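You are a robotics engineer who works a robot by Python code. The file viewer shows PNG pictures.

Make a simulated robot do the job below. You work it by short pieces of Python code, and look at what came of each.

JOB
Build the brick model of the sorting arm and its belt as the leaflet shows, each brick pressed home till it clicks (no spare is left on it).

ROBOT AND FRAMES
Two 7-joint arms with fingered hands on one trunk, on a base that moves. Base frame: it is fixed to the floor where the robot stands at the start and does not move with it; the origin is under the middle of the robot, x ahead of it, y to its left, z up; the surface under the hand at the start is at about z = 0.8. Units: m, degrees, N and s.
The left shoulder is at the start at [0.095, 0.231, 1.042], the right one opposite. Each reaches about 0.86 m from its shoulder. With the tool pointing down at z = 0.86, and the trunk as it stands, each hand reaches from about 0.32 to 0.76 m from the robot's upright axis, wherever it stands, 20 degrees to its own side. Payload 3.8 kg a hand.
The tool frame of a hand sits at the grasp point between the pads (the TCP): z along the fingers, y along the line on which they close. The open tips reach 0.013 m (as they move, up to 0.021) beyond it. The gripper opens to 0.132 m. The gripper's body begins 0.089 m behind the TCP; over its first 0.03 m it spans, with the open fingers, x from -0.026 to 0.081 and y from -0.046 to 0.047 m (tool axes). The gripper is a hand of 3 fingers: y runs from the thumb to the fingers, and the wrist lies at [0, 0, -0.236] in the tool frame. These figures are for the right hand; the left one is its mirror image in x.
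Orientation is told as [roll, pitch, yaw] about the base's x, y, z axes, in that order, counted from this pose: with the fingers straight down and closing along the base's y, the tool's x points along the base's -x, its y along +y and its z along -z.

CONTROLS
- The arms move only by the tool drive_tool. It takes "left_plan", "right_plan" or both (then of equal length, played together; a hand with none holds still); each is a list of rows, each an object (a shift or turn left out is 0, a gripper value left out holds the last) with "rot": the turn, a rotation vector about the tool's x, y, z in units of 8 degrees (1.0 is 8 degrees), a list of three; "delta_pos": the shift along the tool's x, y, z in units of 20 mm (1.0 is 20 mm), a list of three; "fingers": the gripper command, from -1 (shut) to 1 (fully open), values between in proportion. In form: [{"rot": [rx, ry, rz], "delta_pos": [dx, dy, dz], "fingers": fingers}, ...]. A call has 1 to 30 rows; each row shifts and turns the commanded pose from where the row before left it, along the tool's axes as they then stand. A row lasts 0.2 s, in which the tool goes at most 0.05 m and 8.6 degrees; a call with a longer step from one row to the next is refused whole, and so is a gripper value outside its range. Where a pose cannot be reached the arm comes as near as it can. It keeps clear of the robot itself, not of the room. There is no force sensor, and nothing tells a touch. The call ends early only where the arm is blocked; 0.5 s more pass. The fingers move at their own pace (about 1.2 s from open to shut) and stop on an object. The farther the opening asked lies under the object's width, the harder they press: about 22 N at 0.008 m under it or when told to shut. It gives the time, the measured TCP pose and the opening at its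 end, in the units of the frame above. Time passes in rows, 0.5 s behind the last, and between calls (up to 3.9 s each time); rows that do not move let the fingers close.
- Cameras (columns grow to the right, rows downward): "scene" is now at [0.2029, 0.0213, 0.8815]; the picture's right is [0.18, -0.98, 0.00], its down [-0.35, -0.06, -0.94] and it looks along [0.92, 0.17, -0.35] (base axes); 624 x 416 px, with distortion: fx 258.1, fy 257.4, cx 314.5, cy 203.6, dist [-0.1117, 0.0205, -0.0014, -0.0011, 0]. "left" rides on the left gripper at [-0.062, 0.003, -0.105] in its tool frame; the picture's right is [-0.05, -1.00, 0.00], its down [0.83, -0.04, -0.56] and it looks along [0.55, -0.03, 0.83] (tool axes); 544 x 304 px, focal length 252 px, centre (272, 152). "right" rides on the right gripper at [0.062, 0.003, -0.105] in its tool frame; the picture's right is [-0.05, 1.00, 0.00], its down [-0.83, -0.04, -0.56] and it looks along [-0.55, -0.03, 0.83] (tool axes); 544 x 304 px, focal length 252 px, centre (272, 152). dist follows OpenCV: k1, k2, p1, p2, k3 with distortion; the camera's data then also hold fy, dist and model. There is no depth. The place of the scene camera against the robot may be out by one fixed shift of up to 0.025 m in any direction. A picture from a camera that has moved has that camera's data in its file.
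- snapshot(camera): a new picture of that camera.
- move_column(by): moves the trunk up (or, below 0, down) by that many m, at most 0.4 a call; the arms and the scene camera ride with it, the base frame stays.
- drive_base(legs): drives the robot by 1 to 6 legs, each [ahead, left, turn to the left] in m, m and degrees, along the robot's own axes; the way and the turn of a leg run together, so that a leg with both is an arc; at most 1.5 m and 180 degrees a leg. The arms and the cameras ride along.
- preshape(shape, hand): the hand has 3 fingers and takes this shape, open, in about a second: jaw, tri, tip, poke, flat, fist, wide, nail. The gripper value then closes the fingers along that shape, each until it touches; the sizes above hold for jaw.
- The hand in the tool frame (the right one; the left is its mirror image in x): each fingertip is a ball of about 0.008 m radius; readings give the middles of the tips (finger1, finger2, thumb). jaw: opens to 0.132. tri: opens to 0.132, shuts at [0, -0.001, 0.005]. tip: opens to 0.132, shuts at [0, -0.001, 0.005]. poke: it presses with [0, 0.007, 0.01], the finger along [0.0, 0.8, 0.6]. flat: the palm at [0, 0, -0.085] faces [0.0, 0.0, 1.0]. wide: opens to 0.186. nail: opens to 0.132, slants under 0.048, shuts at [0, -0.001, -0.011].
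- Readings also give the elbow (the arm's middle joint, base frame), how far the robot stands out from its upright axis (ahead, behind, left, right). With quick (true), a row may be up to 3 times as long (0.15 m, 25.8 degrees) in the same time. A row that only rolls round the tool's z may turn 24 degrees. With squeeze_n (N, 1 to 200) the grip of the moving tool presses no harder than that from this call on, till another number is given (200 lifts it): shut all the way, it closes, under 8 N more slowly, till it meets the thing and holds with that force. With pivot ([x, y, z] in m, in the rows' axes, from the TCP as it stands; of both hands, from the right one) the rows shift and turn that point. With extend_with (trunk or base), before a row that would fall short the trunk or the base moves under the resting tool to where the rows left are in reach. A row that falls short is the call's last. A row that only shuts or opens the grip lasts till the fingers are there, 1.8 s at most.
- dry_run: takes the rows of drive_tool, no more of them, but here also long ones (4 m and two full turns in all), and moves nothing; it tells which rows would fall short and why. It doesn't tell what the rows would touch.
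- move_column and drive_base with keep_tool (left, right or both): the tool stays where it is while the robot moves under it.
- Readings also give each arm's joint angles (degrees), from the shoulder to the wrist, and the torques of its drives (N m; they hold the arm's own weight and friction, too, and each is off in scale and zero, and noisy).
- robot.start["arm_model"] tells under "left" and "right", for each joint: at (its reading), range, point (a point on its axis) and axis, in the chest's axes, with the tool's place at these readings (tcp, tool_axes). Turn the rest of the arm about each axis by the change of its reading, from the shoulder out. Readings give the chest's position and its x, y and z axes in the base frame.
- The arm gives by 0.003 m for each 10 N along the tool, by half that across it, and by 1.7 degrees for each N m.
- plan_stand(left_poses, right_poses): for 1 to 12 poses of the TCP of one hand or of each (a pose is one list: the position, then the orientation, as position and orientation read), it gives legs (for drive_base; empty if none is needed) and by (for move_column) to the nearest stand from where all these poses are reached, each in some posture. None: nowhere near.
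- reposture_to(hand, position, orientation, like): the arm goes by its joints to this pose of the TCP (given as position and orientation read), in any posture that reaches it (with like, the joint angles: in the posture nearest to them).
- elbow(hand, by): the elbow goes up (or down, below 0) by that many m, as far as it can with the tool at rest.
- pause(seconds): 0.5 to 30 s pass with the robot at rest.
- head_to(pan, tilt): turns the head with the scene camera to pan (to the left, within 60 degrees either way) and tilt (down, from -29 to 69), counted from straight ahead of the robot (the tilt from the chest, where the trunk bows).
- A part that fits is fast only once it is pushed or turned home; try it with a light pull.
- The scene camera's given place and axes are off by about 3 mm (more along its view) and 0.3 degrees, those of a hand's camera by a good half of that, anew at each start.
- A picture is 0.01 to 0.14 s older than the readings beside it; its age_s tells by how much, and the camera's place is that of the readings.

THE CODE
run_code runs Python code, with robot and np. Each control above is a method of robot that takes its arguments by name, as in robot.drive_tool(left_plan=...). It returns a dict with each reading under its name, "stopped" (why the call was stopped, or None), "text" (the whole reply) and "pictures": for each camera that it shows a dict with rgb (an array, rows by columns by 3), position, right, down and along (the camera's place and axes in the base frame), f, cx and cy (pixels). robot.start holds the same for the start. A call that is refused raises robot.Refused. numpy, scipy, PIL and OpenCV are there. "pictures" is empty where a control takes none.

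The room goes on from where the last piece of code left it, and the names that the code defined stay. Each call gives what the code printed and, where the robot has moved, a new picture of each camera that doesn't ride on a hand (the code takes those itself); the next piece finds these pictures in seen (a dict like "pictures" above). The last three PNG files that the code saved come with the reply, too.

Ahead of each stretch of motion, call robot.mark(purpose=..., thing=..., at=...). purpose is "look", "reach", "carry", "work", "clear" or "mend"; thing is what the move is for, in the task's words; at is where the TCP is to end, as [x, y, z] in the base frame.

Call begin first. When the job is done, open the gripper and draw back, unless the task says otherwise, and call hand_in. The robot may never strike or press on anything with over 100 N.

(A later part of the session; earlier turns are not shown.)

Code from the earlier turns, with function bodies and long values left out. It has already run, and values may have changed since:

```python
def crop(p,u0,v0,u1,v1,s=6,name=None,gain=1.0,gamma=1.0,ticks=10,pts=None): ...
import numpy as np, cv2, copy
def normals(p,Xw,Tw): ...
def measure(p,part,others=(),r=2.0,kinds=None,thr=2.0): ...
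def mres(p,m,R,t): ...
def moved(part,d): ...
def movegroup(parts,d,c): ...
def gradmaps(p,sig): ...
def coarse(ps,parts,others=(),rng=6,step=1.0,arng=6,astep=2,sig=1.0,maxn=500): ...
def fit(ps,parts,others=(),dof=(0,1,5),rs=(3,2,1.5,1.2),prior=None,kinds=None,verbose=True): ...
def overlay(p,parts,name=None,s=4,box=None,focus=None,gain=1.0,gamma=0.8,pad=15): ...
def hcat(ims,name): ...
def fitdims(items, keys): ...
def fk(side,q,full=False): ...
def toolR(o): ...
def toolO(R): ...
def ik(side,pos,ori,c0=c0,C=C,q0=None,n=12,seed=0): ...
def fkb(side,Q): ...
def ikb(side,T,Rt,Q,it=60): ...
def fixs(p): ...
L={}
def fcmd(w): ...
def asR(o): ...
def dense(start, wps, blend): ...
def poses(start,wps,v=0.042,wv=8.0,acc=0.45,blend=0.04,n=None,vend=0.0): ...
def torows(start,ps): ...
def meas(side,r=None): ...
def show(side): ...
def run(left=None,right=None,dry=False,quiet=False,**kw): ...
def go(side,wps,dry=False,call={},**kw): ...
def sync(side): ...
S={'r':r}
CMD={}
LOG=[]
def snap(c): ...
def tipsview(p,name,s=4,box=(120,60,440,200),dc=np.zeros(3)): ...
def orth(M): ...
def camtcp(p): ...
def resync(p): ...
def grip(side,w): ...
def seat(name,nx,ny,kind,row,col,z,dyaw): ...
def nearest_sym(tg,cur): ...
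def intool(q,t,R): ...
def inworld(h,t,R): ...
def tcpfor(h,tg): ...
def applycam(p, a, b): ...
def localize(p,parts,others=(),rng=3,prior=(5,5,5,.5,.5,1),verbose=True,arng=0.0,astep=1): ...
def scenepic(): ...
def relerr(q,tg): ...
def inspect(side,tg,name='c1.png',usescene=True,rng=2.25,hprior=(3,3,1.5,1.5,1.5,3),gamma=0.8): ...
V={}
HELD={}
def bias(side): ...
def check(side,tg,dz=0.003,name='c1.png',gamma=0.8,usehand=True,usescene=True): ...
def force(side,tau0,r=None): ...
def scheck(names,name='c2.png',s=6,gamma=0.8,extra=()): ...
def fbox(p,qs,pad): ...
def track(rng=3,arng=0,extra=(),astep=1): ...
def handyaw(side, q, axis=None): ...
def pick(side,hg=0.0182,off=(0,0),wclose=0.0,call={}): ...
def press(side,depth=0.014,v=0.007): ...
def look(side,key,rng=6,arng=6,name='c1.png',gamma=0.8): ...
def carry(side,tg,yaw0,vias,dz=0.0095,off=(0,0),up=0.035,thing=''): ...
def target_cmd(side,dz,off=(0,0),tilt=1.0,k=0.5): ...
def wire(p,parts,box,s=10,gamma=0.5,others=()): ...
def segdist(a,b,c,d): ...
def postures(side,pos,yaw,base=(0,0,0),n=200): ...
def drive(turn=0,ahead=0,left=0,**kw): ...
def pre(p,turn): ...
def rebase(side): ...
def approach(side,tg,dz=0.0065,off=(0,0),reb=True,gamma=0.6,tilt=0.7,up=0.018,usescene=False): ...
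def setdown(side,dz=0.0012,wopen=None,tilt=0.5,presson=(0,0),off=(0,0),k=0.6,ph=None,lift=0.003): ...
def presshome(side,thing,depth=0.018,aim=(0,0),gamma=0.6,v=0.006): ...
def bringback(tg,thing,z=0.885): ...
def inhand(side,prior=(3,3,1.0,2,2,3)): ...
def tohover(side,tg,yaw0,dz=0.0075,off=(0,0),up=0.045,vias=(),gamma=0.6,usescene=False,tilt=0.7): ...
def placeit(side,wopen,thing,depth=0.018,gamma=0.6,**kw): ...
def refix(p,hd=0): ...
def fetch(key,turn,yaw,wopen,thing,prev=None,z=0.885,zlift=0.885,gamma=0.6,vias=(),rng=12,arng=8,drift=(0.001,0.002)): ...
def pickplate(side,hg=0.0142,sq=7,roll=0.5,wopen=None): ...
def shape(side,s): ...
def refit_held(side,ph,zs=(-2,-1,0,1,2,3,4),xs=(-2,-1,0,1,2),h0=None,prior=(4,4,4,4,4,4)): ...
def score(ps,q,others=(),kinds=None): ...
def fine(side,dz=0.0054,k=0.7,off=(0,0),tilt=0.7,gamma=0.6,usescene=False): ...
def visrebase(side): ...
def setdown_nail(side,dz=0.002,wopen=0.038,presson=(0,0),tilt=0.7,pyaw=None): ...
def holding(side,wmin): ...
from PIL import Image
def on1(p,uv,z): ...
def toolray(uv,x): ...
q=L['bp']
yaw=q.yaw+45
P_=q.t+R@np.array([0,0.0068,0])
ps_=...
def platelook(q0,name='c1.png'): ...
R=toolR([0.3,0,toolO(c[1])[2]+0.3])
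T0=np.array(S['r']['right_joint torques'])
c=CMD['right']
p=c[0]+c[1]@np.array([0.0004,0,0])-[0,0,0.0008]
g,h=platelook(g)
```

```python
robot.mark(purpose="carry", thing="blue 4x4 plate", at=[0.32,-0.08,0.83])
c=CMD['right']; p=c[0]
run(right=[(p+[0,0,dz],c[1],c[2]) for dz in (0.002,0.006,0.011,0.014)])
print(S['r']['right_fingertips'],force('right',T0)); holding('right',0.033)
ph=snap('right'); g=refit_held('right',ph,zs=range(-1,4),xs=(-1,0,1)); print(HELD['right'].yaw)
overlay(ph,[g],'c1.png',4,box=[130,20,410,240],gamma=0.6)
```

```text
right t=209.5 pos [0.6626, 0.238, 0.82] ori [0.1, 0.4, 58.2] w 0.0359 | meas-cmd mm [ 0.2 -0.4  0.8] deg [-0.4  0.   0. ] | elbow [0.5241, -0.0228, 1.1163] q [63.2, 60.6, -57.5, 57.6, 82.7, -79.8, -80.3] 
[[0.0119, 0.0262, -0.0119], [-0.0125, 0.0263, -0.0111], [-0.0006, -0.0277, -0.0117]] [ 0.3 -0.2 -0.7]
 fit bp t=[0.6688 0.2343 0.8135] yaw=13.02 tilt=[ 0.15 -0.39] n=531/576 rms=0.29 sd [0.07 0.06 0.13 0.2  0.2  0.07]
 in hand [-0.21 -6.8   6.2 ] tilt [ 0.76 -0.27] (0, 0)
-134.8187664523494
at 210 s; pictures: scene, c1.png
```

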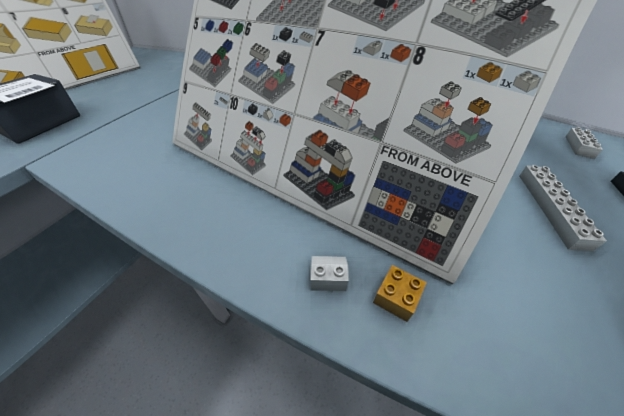

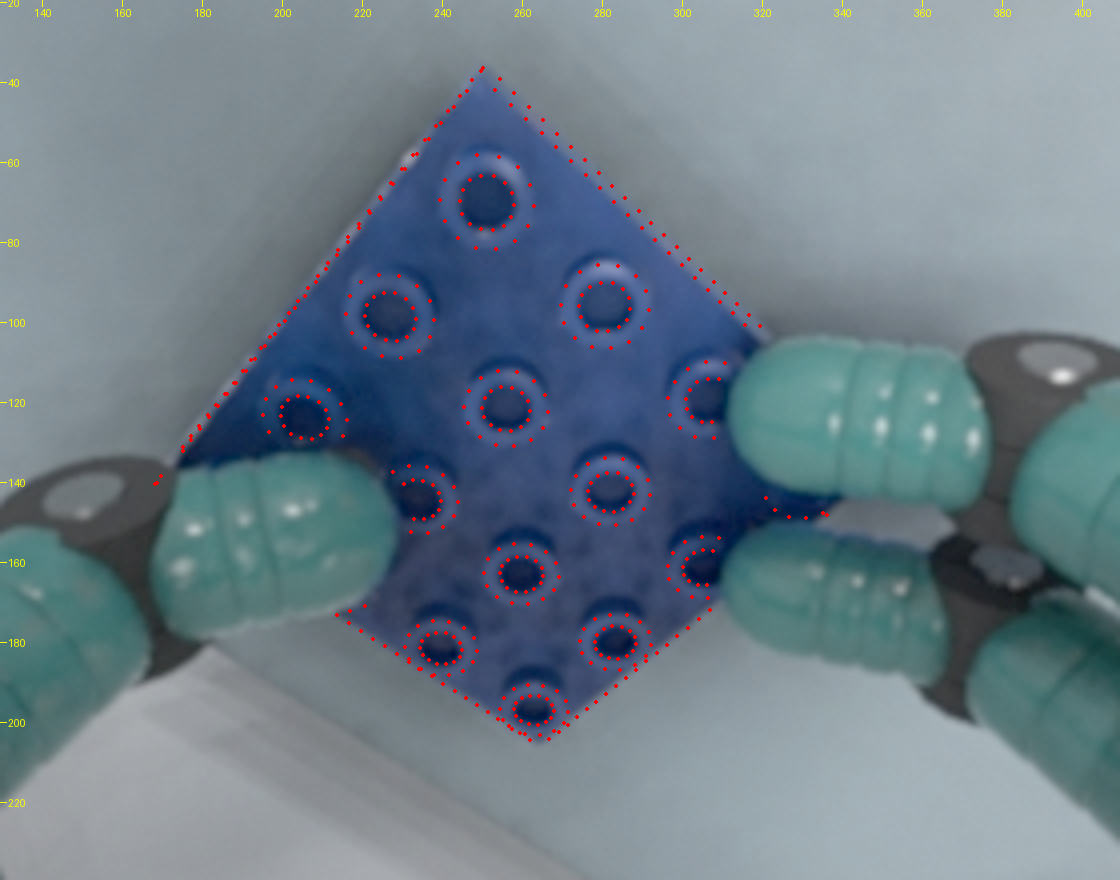

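```python
print([(j['range']) for j in robot.start['arm_model']['right']['joints']] if 'joints' in robot.start['arm_model']['right'] else robot.start['arm_model']['right'])
tg=seat('bp',4,4,'p',3.5,1.5,0.0192,0); print(tg)
for y in (59,-31):
    print('yaw',y); postures('right',np.r_[tg.t[:2],0.835],y,base=(0,0,0)); postures('right',[0.51,-0.05,0.856],y,base=(0,0,0))
```

```text
{'at': [125.25, 44.38, -45.76, 112.92, 113.05, -115.17, 14.06], 'range': [[-66.0, 170.0], [-23.0, 147.0], [-147.0, 147.0], [2.0, 144.0], [-164.0, 164.0], [-115.0, 115.0], [-172.0, 172.0]], 'point': [[0.02, -0.1739, 0.0], [0.0367, -0.2334, 0.0307], [0.1069, -0.261, 0.0912], [0.2668, -0.3006, 0.2483], [0.2463, -0.2151, 0.2953], [0.1638, -0.0374, 0.346], [0.1922, -0.0374, 0.2989]], 'axis': [[0.0, -0.9553, 0.2955], [0.5771, -0.2413, -0.7802], [0.7264, -0.2848, 0.6255], [-0.6738, -0.4743, 0.5665], [-0.4076, 0.8782, 0.2505], [0.8309, 0.2429, 0.5006], [0.5161, -0.0004, -0.8565]], 'slides': [False, False, False, False, False, False, False], 'tcp': [0.2858, -0.0375, 0.1436], 'tool_axes': [[-0.8565, 0.0, -0.5161], [0.0003, 1.0, -0.0003], [0.5161, -0.0004, -0.8565]]}
bp t=[ 0.3112 -0.0801  0.825 ] yaw=13.99 tilt=[0. 0.]
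yaw 59
yaw -31
at 210 s; pictures: none, as the robot has not moved
```

```python
for y in (59,-31,14):
    for P_ in (np.r_[tg.t[:2],0.835],[0.51,-0.05,0.856]):
        o=postures('right',P_,y,base=(0,0,0)); print(y,np.round(P_,3),len(o))
        for a in o[::max(1,len(o)//3)]: print('   ',round(a[0],3),np.round(a[1],2),np.round(a[2]))
print([ (l[1]['clock'],l[1]['right_joint angles'],l[1]['right_orientation'][2],l[1]['robot x, y, heading'][2]) for l in LOG[::12]])
```

```text
59 [ 0.311 -0.08   0.835] 167
    0.246 [ 0.24 -0.35  0.96] [  47.   30.  -48.  124.   54. -115.  -69.]
    0.246 [ 0.31 -0.38  1.09] [ 70.  43. -74. 125.  69. -89. -55.]
    0.246 [ 0.33 -0.36  1.17] [ 88.  45. -92. 125.  75. -72. -49.]
    0.246 [ 0.3  -0.14  1.36] [ 136.   16. -145.  123.   99.  -11.  -44.]
59 [ 0.51  -0.05   0.856] 168
    0.21 [ 0.31 -0.26  1.02] [  64.   18.  -37.   76.   48. -108.  -98.]
    0.21 [ 0.34 -0.3   1.12] [ 82.  31. -72.  77.  79. -85. -87.]
    0.21 [ 0.35 -0.29  1.17] [ 92.  33. -88.  77.  92. -74. -86.]
-31 [ 0.311 -0.08   0.835] 188
    0.246 [ 0.24 -0.35  0.96] [  46.   30.  -48.  124.   54. -115.   21.]
    0.246 [ 0.3  -0.38  1.06] [ 65.  42. -68. 124.  67. -94.  33.]
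    0.246 [ 0.33 -0.37  1.15] [ 84.  45. -88. 125.  74. -76.  40.]
    0.246 [ 0.29 -0.13  1.37] [ 137.   13. -147.  123.  103.   -8.   43.]
-31 [ 0.51  -0.05   0.856] 189
    0.21 [ 0.29 -0.23  0.99] [  60.    9.  -24.   76.   32. -115.  -17.]
    0.21 [ 0.34 -0.3   1.11] [ 79.  30. -66.  77.  75. -89.   2.]
    0.21 [ 0.35 -0.29  1.16] [ 90.  33. -84.  77.  89. -76.   4.]
14 [ 0.311 -0.08   0.835] 185
    0.246 [ 0.24 -0.35  0.96] [  47.   30.  -48.  124.   54. -115.  -24.]
    0.246 [ 0.3  -0.38  1.07] [ 68.  43. -71. 125.  68. -92. -11.]
    0.246 [ 0.33 -0.37  1.16] [ 86.  46. -90. 125.  74. -74.  -5.]
    0.246 [ 0.29 -0.13  1.37] [ 137.   13. -147.  123.  103.   -8.   -2.]
14 [ 0.51  -0.05   0.856] 187
    0.21 [ 0.3  -0.24  1.  ] [  62.   13.  -31.   76.   40. -111.  -57.]
    0.21 [ 0.34 -0.3   1.11] [ 81.  31. -69.  77.  77. -87. -43.]
    0.21 [ 0.35 -0.29  1.17] [ 91.  33. -86.  77.  90. -75. -41.]
    0.21 [ 0.34 -0.2   1.29] [ 119.   23. -133.   77.  137.  -45.  -56.]
[(8.5, [80.3, 25.6, -75.0, 114.5, 74.0, -91.5, 77.2], -63.6, -0.1), (33.5, [82.2, 34.3, -77.5, 54.6, 86.7, -76.7, -103.2], 50.0, -0.1), (63.9, [73.0, 65.4, -82.9, 136.2, 69.4, -76.3, -14.9], 13.8, -0.1), (107.0, [73.8, 57.7, -77.0, 116.7, 75.5, -78.0, -28.0], 13.8, 0.0), (141.8, [68.9, 60.0, -74.5, 126.7, 71.8, -81.6, -21.9], 13.8, -0.6), (186.7, [67.7, 63.6, -59.4, 67.0, 84.3, -83.6, 9.1], -81.8, 0.6)]
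at 210 s; pictures: none, as the robot has not moved
```

```python
c=CMD['right']
ps_=poses(c,[(c[0]+[-0.006,-0.004,0.028],None,None),([0.515,-0.05,0.856],toolR([0.3,0,59]),None)],v=0.03,wv=5,acc=0.35,blend=0.02)
run(right=ps_); print(S['r']['right_fingertips']); holding('right',0.033)
ph=snap('right'); g=refit_held('right',ph,zs=range(-1,4),xs=(-1,0,1)); print(HELD['right'].yaw)
overlay(ph,[g],'c1.png',3,box=[60,0,484,304],gamma=0.6)
```

```text
right t=213.0 pos [0.5134, -0.0514, 0.8578] ori [-0.2, 0.5, 58.8] w 0.0359 | meas-cmd mm [-1.6 -1.4  1.8] deg [-0.7 -0.2 -0.2] | elbow [0.4761, -0.2463, 1.3151] q [28.1, 120.0, -60.9, 130.7, 90.1, -42.4, -61.6] 
[[0.0119, 0.0262, -0.0119], [-0.0125, 0.0263, -0.0111], [-0.0006, -0.0277, -0.0117]]
 fit bp t=[ 0.5191 -0.0537  0.8505] yaw=13.53 tilt=[-0.11 -0.06] n=527/568 rms=0.28 sd [0.06 0.06 0.13 0.2  0.21 0.07]
 in hand [-0.36 -6.86  6.41] tilt [ 0.66 -0.11] (0, 0)
-134.78928329112512
at 213 s; pictures: scene, c1.png
```

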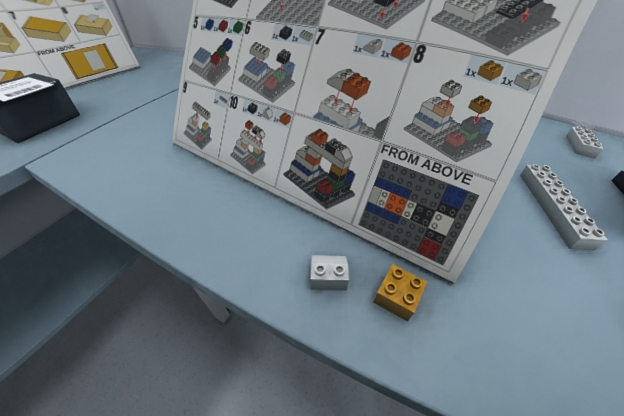

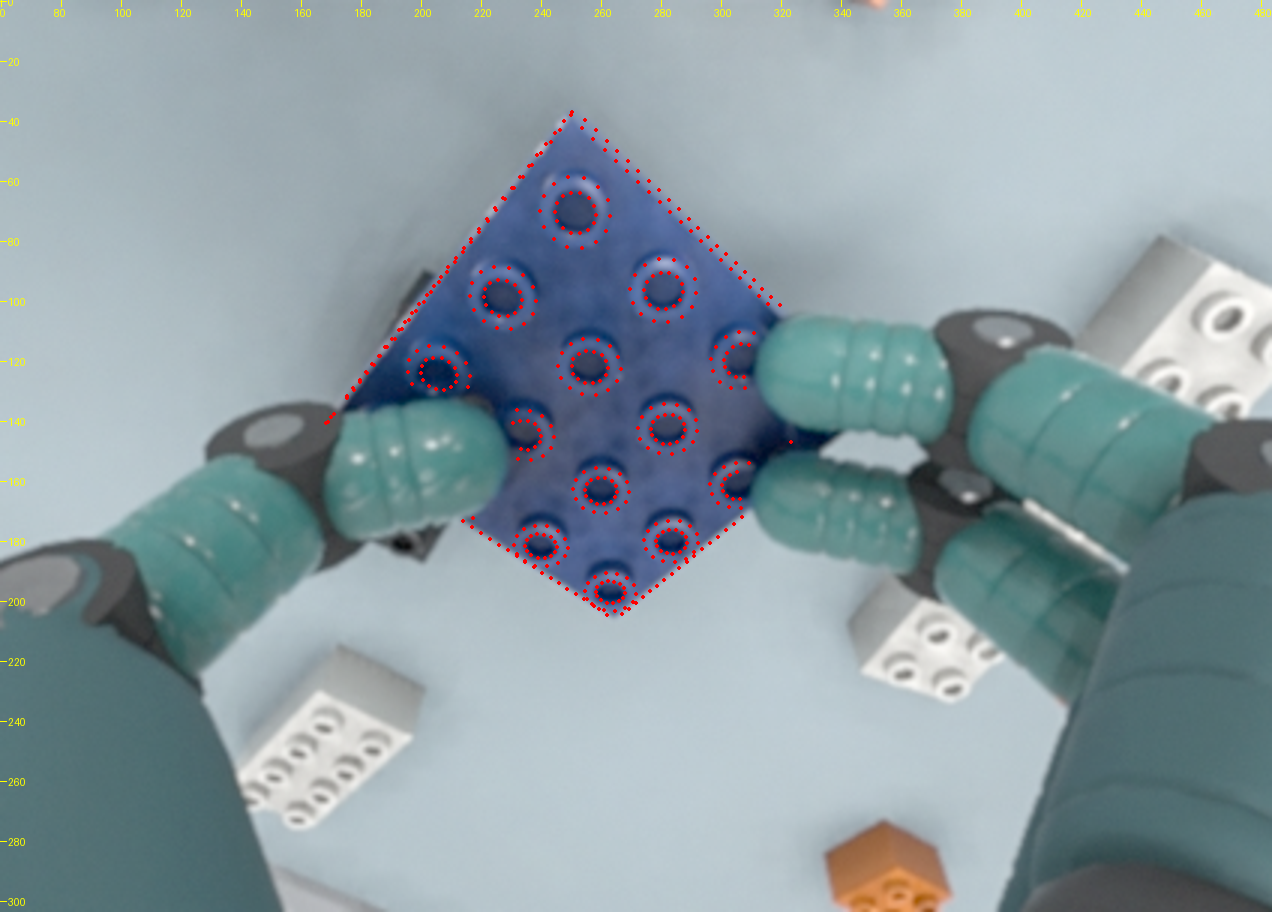

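```python
drive(-S['r']['robot x, y, heading'][2],keep_tool='right'); holding('right',0.033); rebase('right'); ps=track(rng=6,arng=1)
ph=snap('right'); g=refit_held('right',ph,zs=range(-1,4),xs=(-1,0,1)); print(HELD['right'].yaw, CMD['right'][0],toolO(CMD['right'][1]))
```

```text
base [ 3.90e-03 -4.00e-04  5.94e+01] -> [ 0.0006 -0.0017 -0.4   ] t 221.7  chest [-0.0101, 0.0005, 1.1775]
right t=221.7 pos [0.5139, -0.0544, 0.8589] ori [-0.1, 0.4, 58.2] w 0.0356 | meas-cmd mm [-1.1 -4.4  2.9] deg [-0.5 -0.1 -0.8] | elbow [0.3354, -0.2917, 1.1042] q [78.9, 29.0, -64.3, 75.0, 73.8, -90.3, -89.4] 
 rebase [-1.4 -4.2  2. ]
 plate now base t=[ 0.3227 -0.1264  0.7998] yaw=14.01 tilt=[0. 0.] moved [-0.1  0.2  0. ] 0.01
 fit bp t=[ 0.5193 -0.0578  0.851 ] yaw=13.21 tilt=[0.4  1.43] n=532/567 rms=0.28 sd [0.06 0.06 0.13 0.2  0.2  0.07]
 in hand [ 0.04 -6.9   6.43] tilt [-1.07  0.32] (0, 0)
-134.90614956723638 [ 0.51361055 -0.05420106  0.85801092] [ 0.3         0.         58.25308933]
at 222 s; pictures: scene
```

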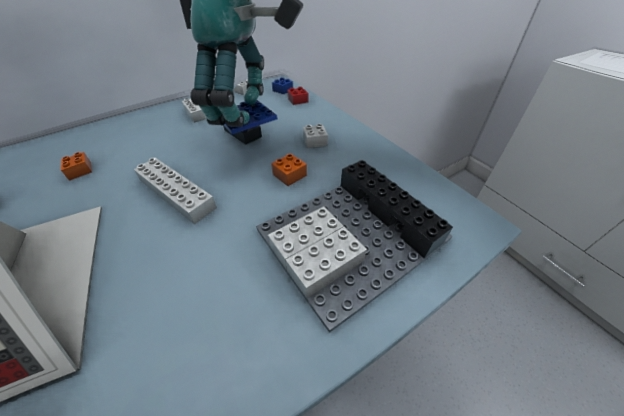

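```python
tg=seat('bp',4,4,'p',3.5,1.5,0.0192,0)
robot.mark(purpose="carry", thing="blue 4x4 plate", at=[float(tg.t[0]),float(tg.t[1]),float(tg.t[2]+0.009)])
q=tohover('right',tg,59,dz=0.0068,up=0.028,usescene=True,tilt=1.0); holding('right',0.033); print(S['r']['right_fingertips'])
```

```text
in hand [-0.  -6.9  6.5] tilt [-1.   0.3]
right t=224.0 pos [0.3053, -0.0765, 0.8388] ori [0.0, -0.6, 59.3] w 0.0354 | meas-cmd mm [-0.1 -0.1  0.1] deg [-0.5 -0.1  0.2] | elbow [0.2941, -0.3778, 1.0604] q [65.1, 40.8, -67.7, 125.0, 66.6, -95.1, -56.5] 
 loc right shift mm [ 1.29 -0.87  0.65] deg [0.14 0.49 0.18]
 hand only: err v,w,z mm [-0.73  2.04  5.95] deg [-0.69  0.29  0.01]
 loc scene shift mm [ 0.12 -0.03  0.02] deg [-0.02 -0.02  0.04]
 fit bp t=[ 0.3097 -0.0783  0.8314] yaw=13.97 tilt=[0.44 1.03] n=644/712 rms=0.31 sd [0.06 0.05 0.1  0.17 0.2  0.07]
 both     : err v,w,z mm [-0.93  1.87  6.35] deg [-0.89  0.67 -0.03]
 in hand [ 0.31 -6.78  6.2 ] change [ 0.31  0.12 -0.3 ] [-0.51  0.66  0.04]
 tcp(vis)-cmd [-1.34  1.88 -1.22] [-0.73 -0.34  0.  ]
[[0.0119, 0.0262, -0.0119], [-0.0123, 0.0261, -0.0101], [0.0002, -0.0274, -0.0126]]
at 224 s; pictures: scene
```

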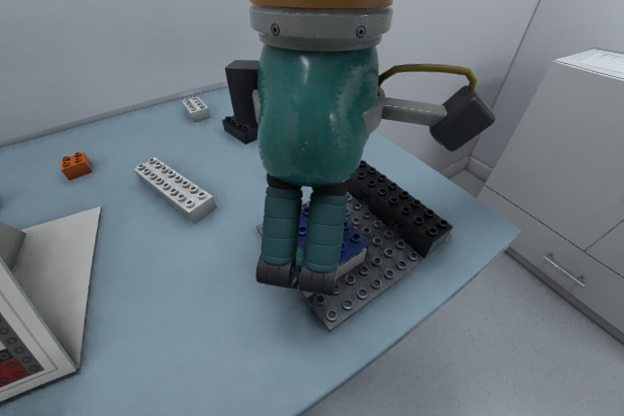

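View /workdir/runs/start0/c1.png

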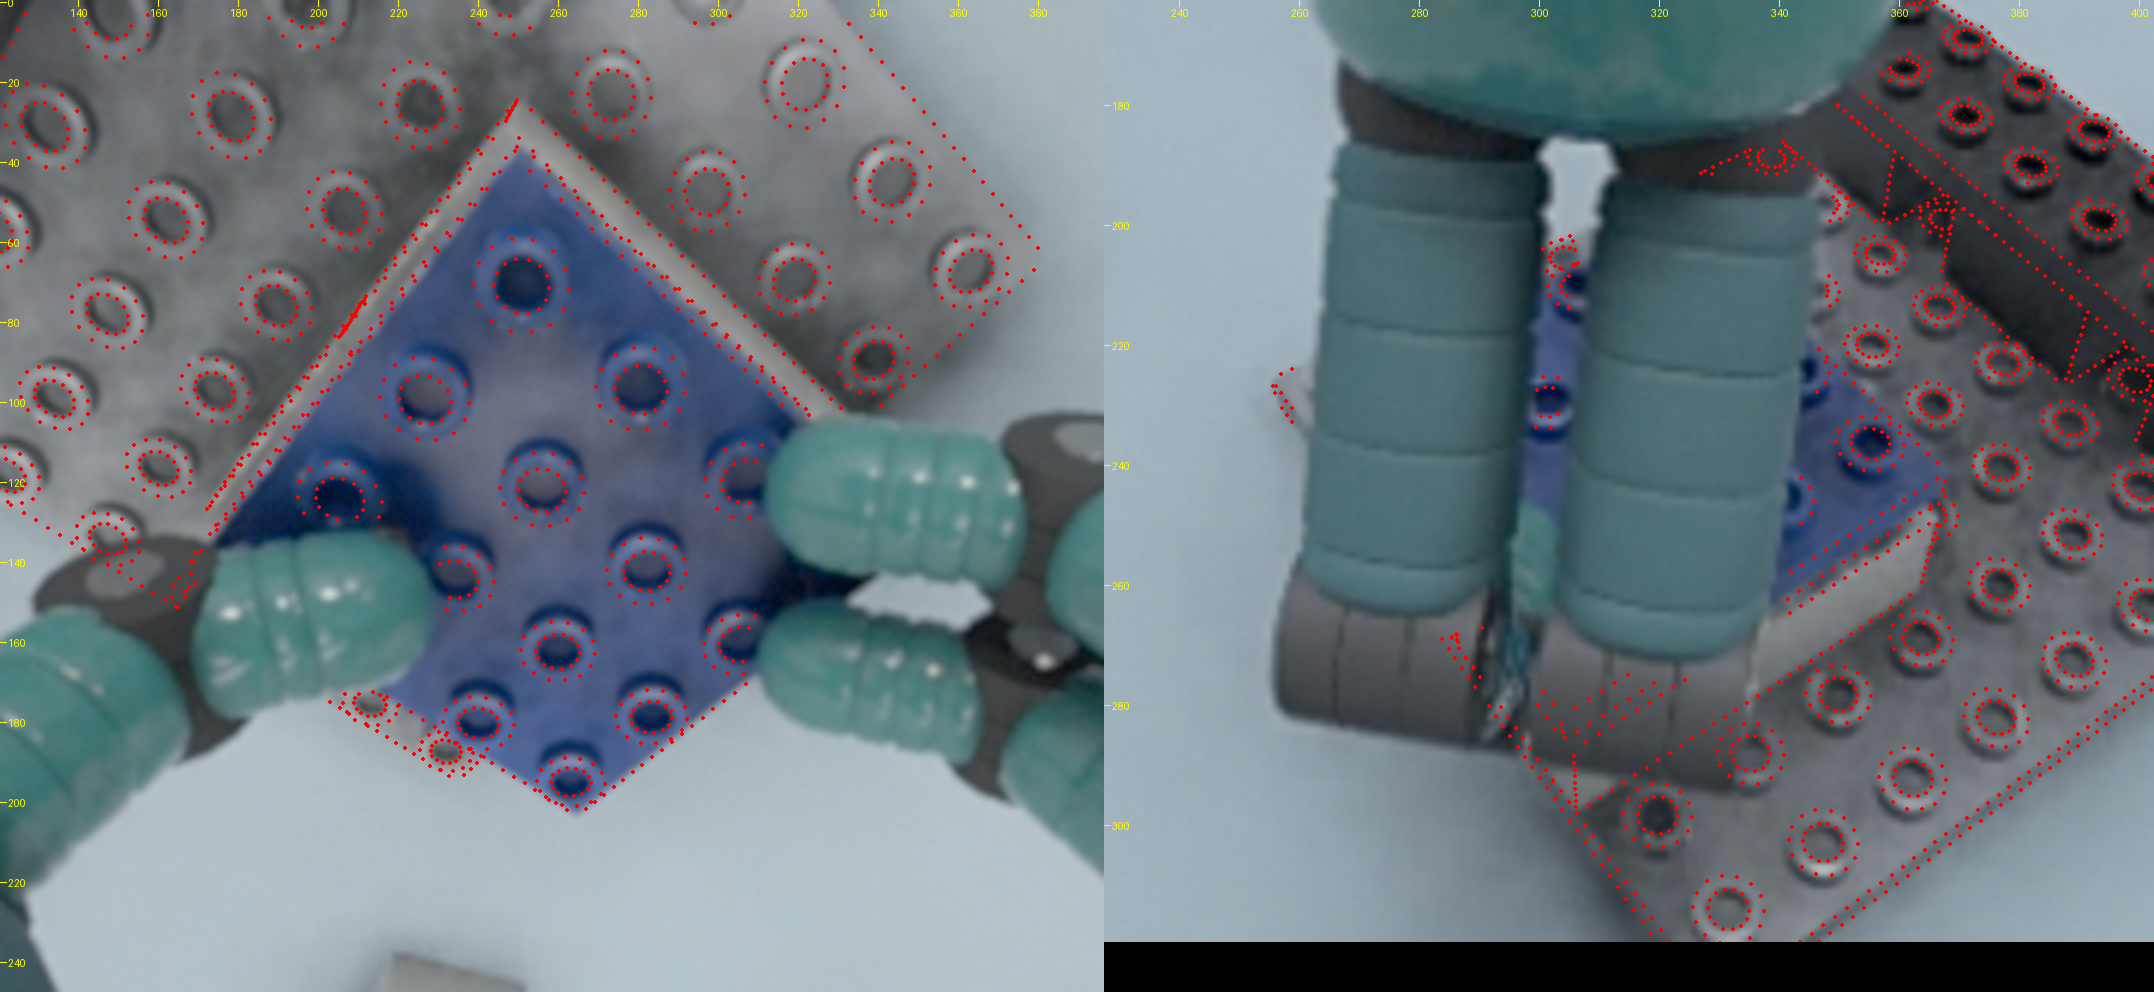

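```python
q=fine('right',dz=0.0054,k=0.95,tilt=0.9,usescene=True); holding('right',0.033)
```

```text
right t=224.7 pos [0.3061, -0.0776, 0.8369] ori [0.2, -1.5, 59.2] w 0.0354 | meas-cmd mm [-0.5  0.4 -0.9] deg [-0.5  0.1  0.1] | elbow [0.2883, -0.3796, 1.0581] q [64.4, 41.9, -67.4, 125.6, 66.0, -94.0, -57.1] 
 loc right shift mm [ 1.47 -0.92  1.1 ] deg [-0.11  0.19 -0.03]
 hand only: err v,w,z mm [-0.67 -0.62  5.27] deg [0.55 0.09 0.19]
 loc scene shift mm [ 0.05 -0.05 -0.09] deg [-0.07 -0.03  0.02]
 fit bp t=[ 0.3106 -0.0807  0.8304] yaw=14.17 tilt=[ 0.26 -0.4 ] n=639/708 rms=0.30 sd [0.05 0.05 0.09 0.17 0.19 0.07]
 both     : err v,w,z mm [-0.72 -0.68  5.4 ] deg [0.45 0.16 0.17]
 in hand [ 0.26 -6.79  6.29] change [-0.05 -0.    0.09] [-0.08 -0.22 -0.08]
 tcp(vis)-cmd [-1.82  0.87 -1.05] [-0.46 -0.07  0.08]
at 225 s; pictures: scene
```

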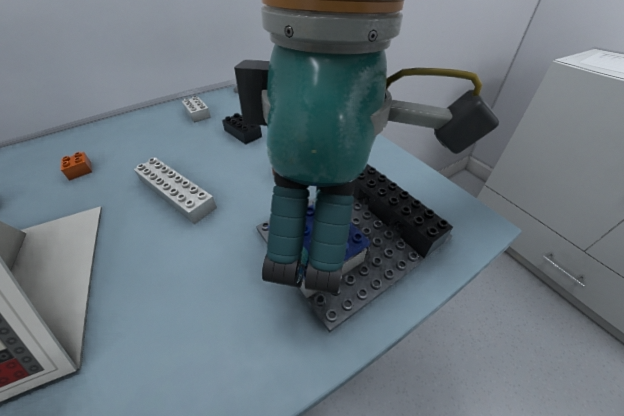

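```python
side='right'; dz=0.0024
t,R=target_cmd(side,dz,tilt=0.7,k=0.9); c=CMD[side]; tg=V['tg']; t1=t.copy(); t1[2]=t[2]-dz+0.005
ps_=[(t1,R,c[2])]+poses((t1,R,c[2]),[(t,R,None)],v=0.002)+[(t,R,0.0415)]
Rv=toolR([0,0,toolO(R)[2]]); off=(V['t']-c[0])*np.array([1,1,0])
top=tg.t+Rv@np.array([0,-0.0015,0])+[-0.0006,0,tg.h+0.003+0.0042+0.021+0.003]-0.9*off
ps_+=poses(ps_[-1],[(t+[0,0,0.016],R,None),(top,Rv,None)],v=0.025,blend=0.008)
run(right=ps_)
shape(side,'jaw'); q=check(side,tg,gamma=0.6)
def small(name,w=1500):
    im=Image.open(name); 
    if im.width>w: im.resize((w,int(im.height*w/im.width)),Image.LANCZOS).save(name)
small('c1.png')
```

```text
right t=227.8 pos [0.3136, -0.0819, 0.8629] ori [-0.3, 0.2, 58.8] w 0.0409 | meas-cmd mm [ 0.2 -0.5  0.3] deg [-0.3 -0.2 -0.1] | elbow [0.2994, -0.3773, 1.0713] q [67.6, 41.9, -65.2, 125.1, 70.8, -97.1, -56.5] 
jaw 228.7 0.1314 [[0.0128, 0.0733, 0.0052], [-0.0123, 0.0731, 0.0052], [-0.0005, -0.0721, 0.0049]] None
 CHECK bp z0 3.5 err mm [-0.15  0.07  3.71] deg [-0.42 -0.14 -0.13] | tcp above seat [ 0.3  0.9 36.9] tcp(vis)-cmd [-2.3  2.5 -0.7]
at 229 s; pictures: scene, c1.png
```

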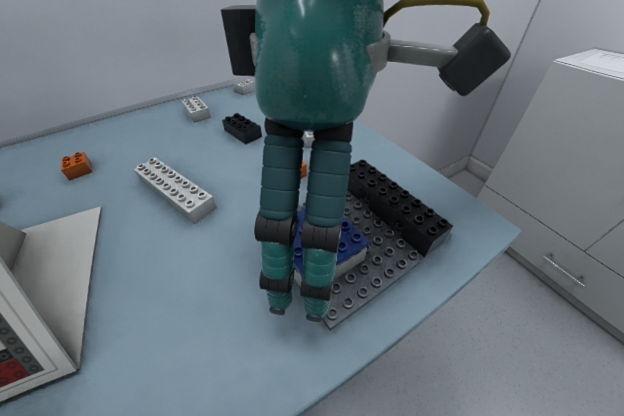

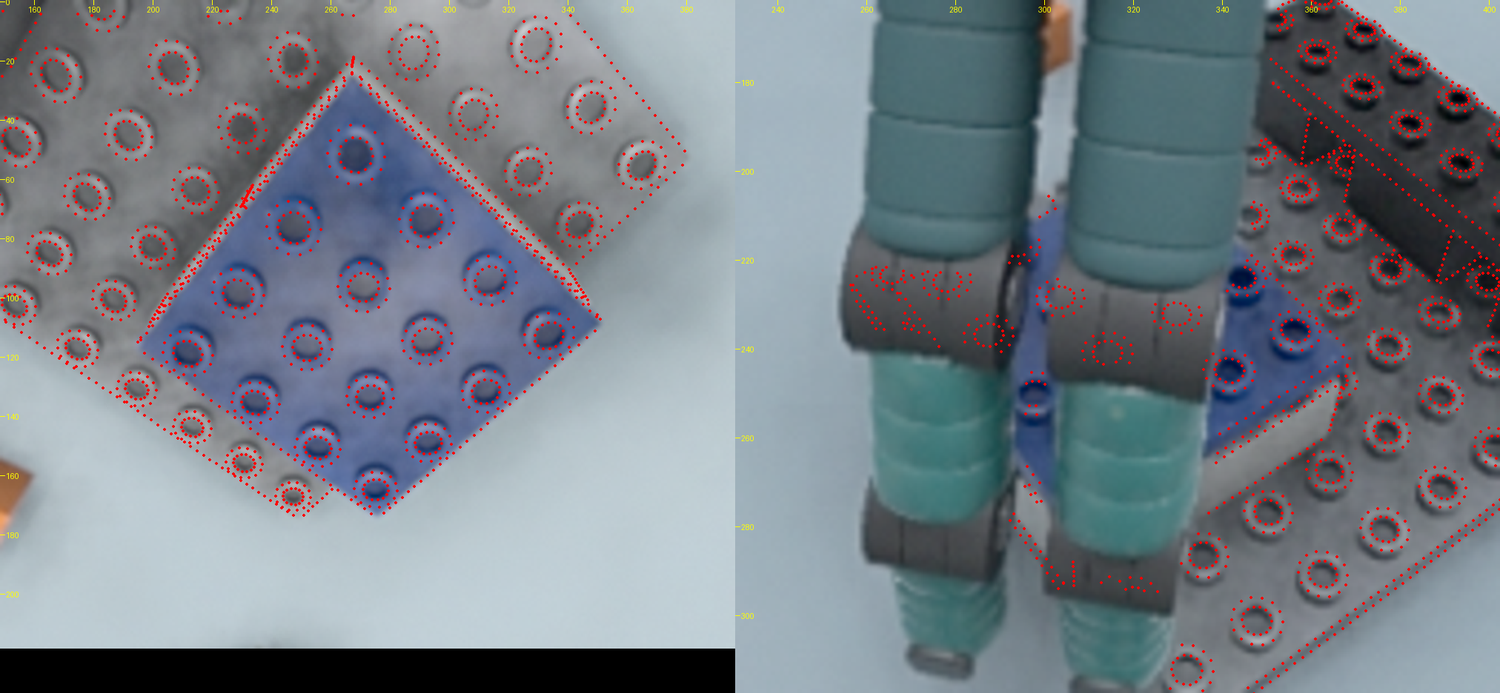

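```python
c=CMD['right']; robot.mark(purpose="work", thing="blue 4x4 plate", at=[float(tg.t[0]),float(tg.t[1]),0.846])
run(right=[(c[0],c[1],0.0)],squeeze_n=200)
q=presshome('right','blue 4x4 plate',depth=0.0172,gamma=0.6); small('c1.png')
```

```text
right t=234.0 pos [0.3136, -0.0819, 0.8627] ori [-0.3, 0.2, 58.8] w 0.0001 | meas-cmd mm [ 0.2 -0.5  0.1] deg [-0.3 -0.2 -0.1] | elbow [0.2994, -0.3773, 1.0713] q [67.6, 41.9, -65.2, 125.1, 70.8, -97.1, -56.5] 
 recentre [ 0.7 -1.8 -0. ]
right t=236.0 pos [0.3137, -0.0822, 0.8452] ori [-0.6, -0.2, 58.9] w 0.0001 | meas-cmd mm [-0.5  1.  15.8] deg [-0.1 -0.6 -0. ] | elbow [0.2917, -0.3787, 1.0647] q [65.8, 41.7, -67.0, 124.3, 67.6, -95.4, -57.4] 
 force [-5.3 -2.7 41.1] [[0.0123, -0.005, -0.0003], [-0.0122, -0.0035, -0.0001], [0.0004, -0.0017, 0.0013]]
 CHECK bp z0 3.0 err mm [-0.16  0.27  1.81] deg [1.96 1.93 0.07] | tcp above seat [-0.8  1.3 18.9] tcp(vis)-cmd [-4.2  4.3 14.5]
 tip centre above part top: 12.7 (10.0-10.9 when home)
at 236 s; pictures: scene, c1.png
```

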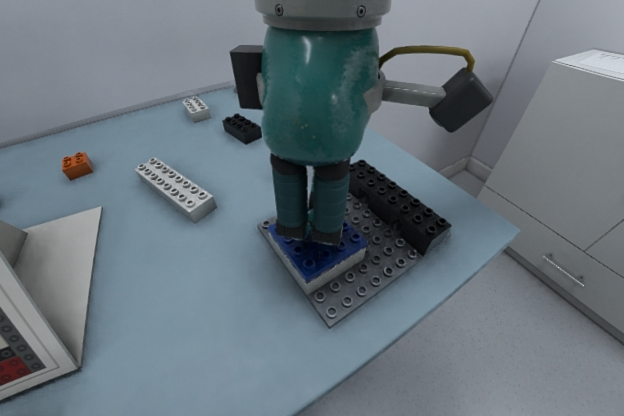

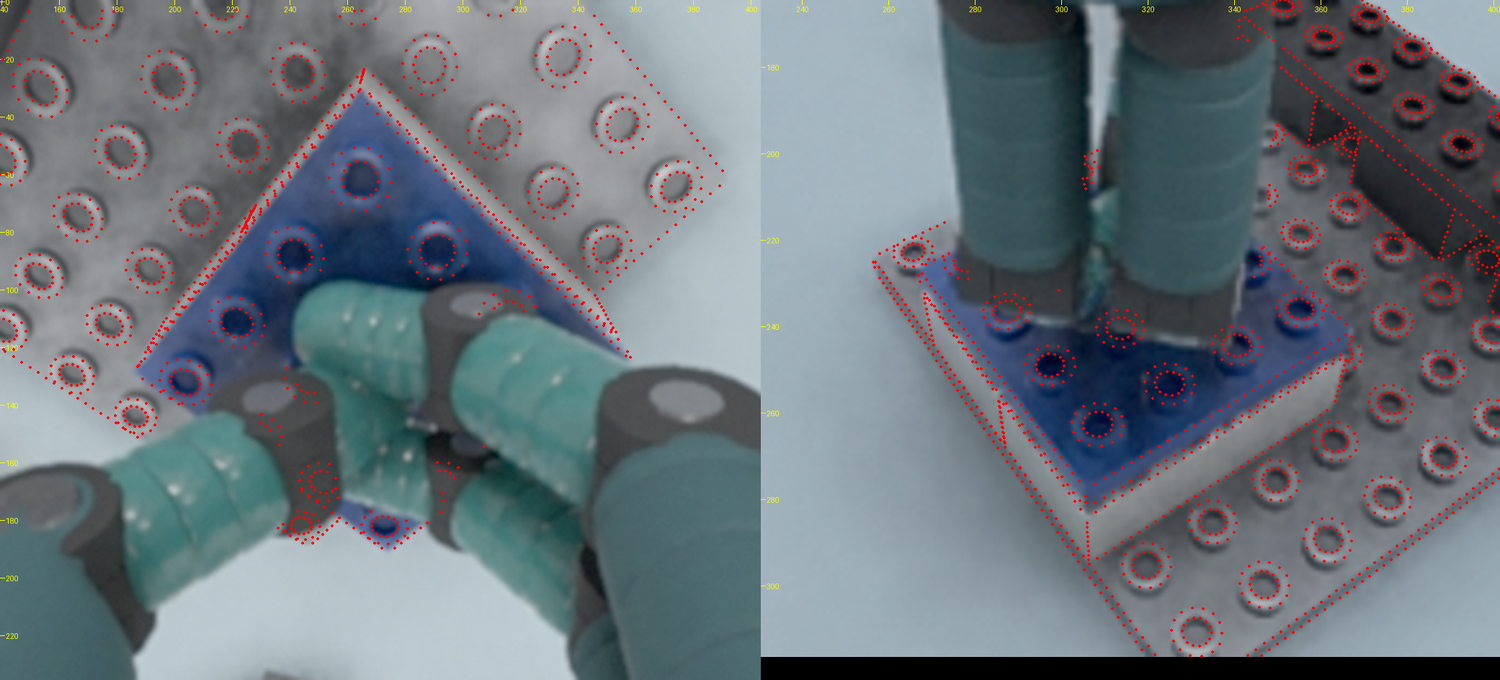

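```python
c=CMD['right']; p=c[0]; R=c[1]; zc=0.8452+0.0045; sh=R@np.array([0.0,0.0115,0]); sh[2]=0
robot.mark(purpose="work", thing="blue 4x4 plate", at=[float(p[0]+sh[0]),float(p[1]+sh[1]),0.844])
ps_=poses(c,[([p[0],p[1],zc+0.004],None,None),([p[0]+sh[0],p[1]+sh[1],zc+0.004],None,None),([p[0]+sh[0],p[1]+sh[1],zc-0.002],None,None)],v=0.012,blend=0.004)
run(right=ps_); T0=np.array(S['r']['right_joint torques']); print(S['r']['right_fingertips'])
q=check('right',tg,gamma=0.6); small('c1.png')
```

```text
right t=237.7 pos [0.3046, -0.0772, 0.8483] ori [-0.4, 0.2, 58.8] w 0.0001 | meas-cmd mm [0.3 0.1 0.6] deg [-0.4 -0.2 -0.1] | elbow [0.2953, -0.3752, 1.0629] q [66.4, 40.8, -67.0, 125.5, 68.3, -96.5, -55.2] 
[[0.0124, -0.0032, 0.002], [-0.012, -0.0034, 0.0021], [0.0004, -0.0017, 0.0013]]
 CHECK bp z0 2.0 err mm [-0.    0.07  1.52] deg [1.8  1.66 0.21] | tcp above seat [-6.8  7.  23.1] tcp(vis)-cmd [-1.5  2.5  0.4]
at 238 s; pictures: scene, c1.png
```

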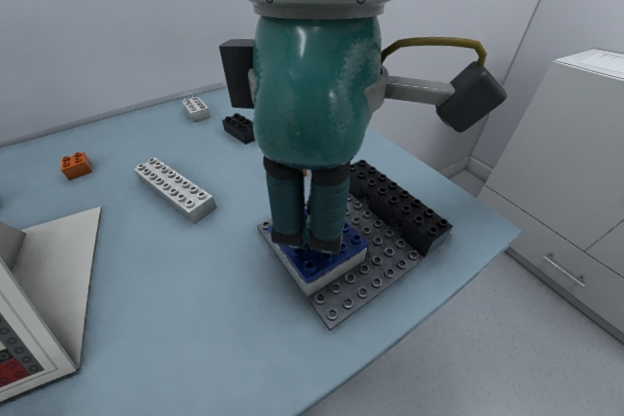

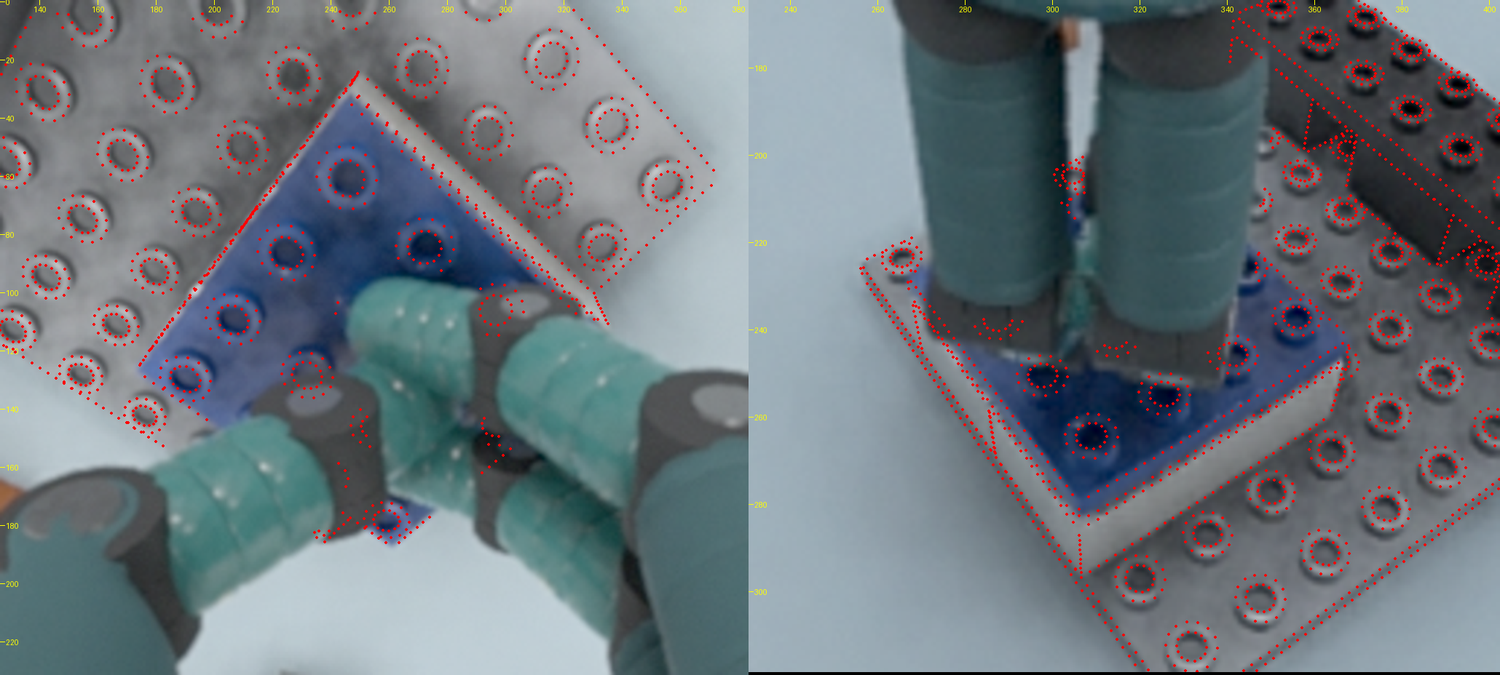

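```python
c=CMD['right']; p=c[0]+R@np.array([0,0.0015,0])
go('right',[([p[0],p[1],p[2]-0.002],None,None),([p[0],p[1],0.8280],None,None)],v=0.006,blend=0.001)
print(force('right',T0),S['r']['right_fingertips']); q=check('right',tg,gamma=0.6); small('c1.png')
```

```text
right t=239.4 pos [0.3038, -0.076, 0.8461] ori [-0.9, -0.5, 58.9] w 0.0001 | meas-cmd mm [ 0.8  0.5 18.1] deg [-0.  -1.  -0.1] | elbow [0.296, -0.3729, 1.0621] q [65.9, 40.7, -67.5, 125.7, 66.8, -96.0, -55.2] 
[-1.  -4.8 41.9] [[0.0115, -0.0018, 0.0029], [-0.0122, -0.0032, 0.0005], [0.0004, -0.0017, 0.0013]]
 CHECK bp z0 0.5 err mm [ 0.18 -0.11  0.11] deg [-0.74 -0.47  0.12] | tcp above seat [-7.5  7.7 20.2] tcp(vis)-cmd [-1.   2.2 17.2]
at 239 s; pictures: scene, c1.png
```

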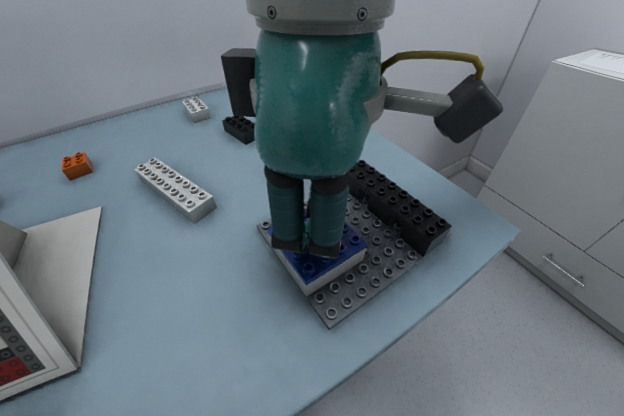

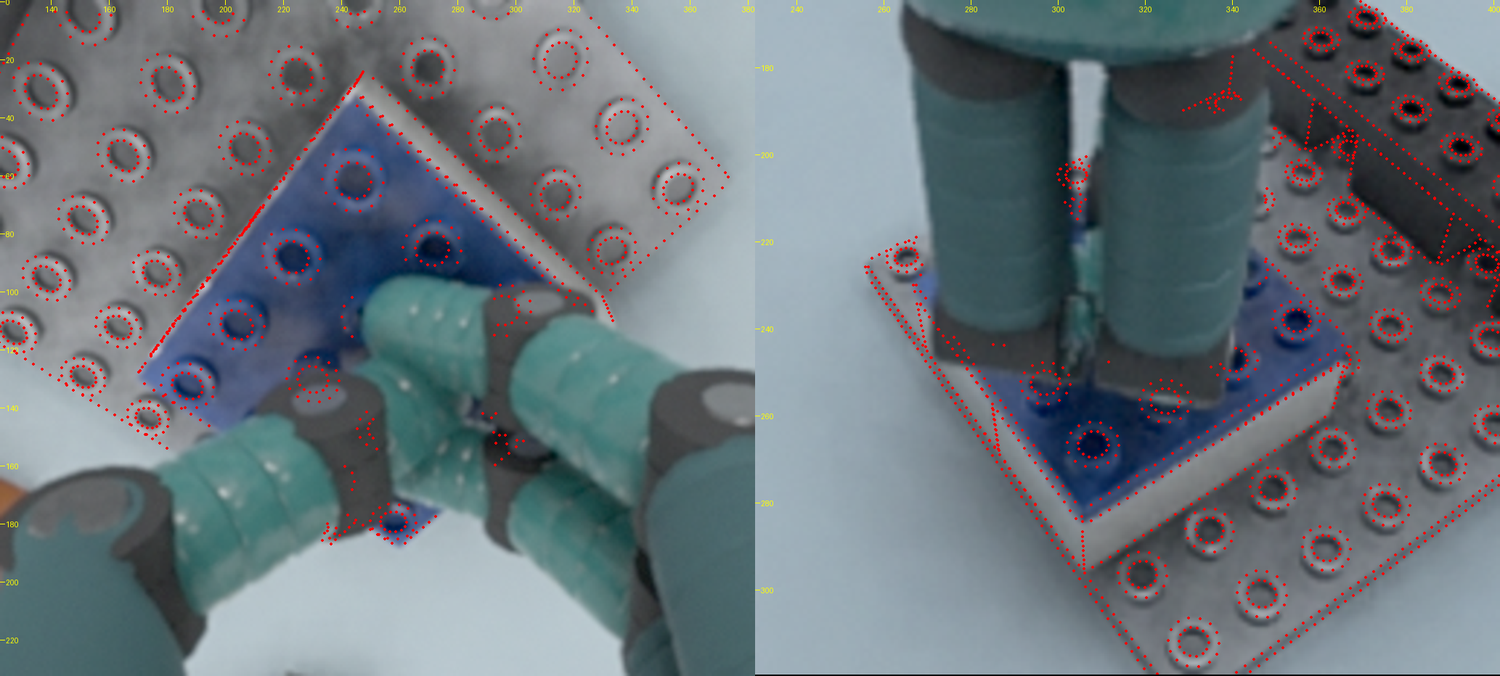

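```python
robot.mark(purpose="clear", thing="blue 4x4 plate", at=[0.335,-0.085,0.885])
c=CMD['right']; up=c[0]+[0.001,0.001,0.019]
ps_=[(c[0]+[0.0004,0.0004,0.006],c[1],c[2]),(c[0]+[0.001,0.001,0.015],c[1],c[2]),(up+[0,0,0.008],c[1],c[2])]
ps_+=poses(ps_[-1],[(up+[0,0,0.025],None,0.0),([0.335,-0.085,0.888],toolR([0,0,40]),0.05)],blend=0.02,acc=0.7)
run(right=ps_); track(); q=check('right',tg,gamma=0.6); small('c1.png')
b=V['b']; crop(b,255,200,385,310,10,'c2.png',1.0,0.6,10)
```

```text
right t=241.9 pos [0.335, -0.0854, 0.8876] ori [-0.5, 0.2, 40.1] w 0.0498 | meas-cmd mm [ 0.  -0.4 -0.4] deg [-0.5 -0.2  0.1] | elbow [0.2988, -0.3778, 1.0837] q [68.9, 42.3, -60.7, 122.8, 74.0, -100.1, -41.0] 
 plate now base t=[ 0.3232 -0.1269  0.7998] yaw=14.19 tilt=[0. 0.] moved [ 0.4 -0.5  0. ] 0.18
 CHECK bp z0 0.5 err mm [-0.06 -0.29  0.69] deg [-0.83 -0.16  0.13] | tcp above seat [20.8 -9.5 62.1] tcp(vis)-cmd [-1.4  1.  -0.9]
at 242 s; pictures: scene, c1.png, c2.png
```

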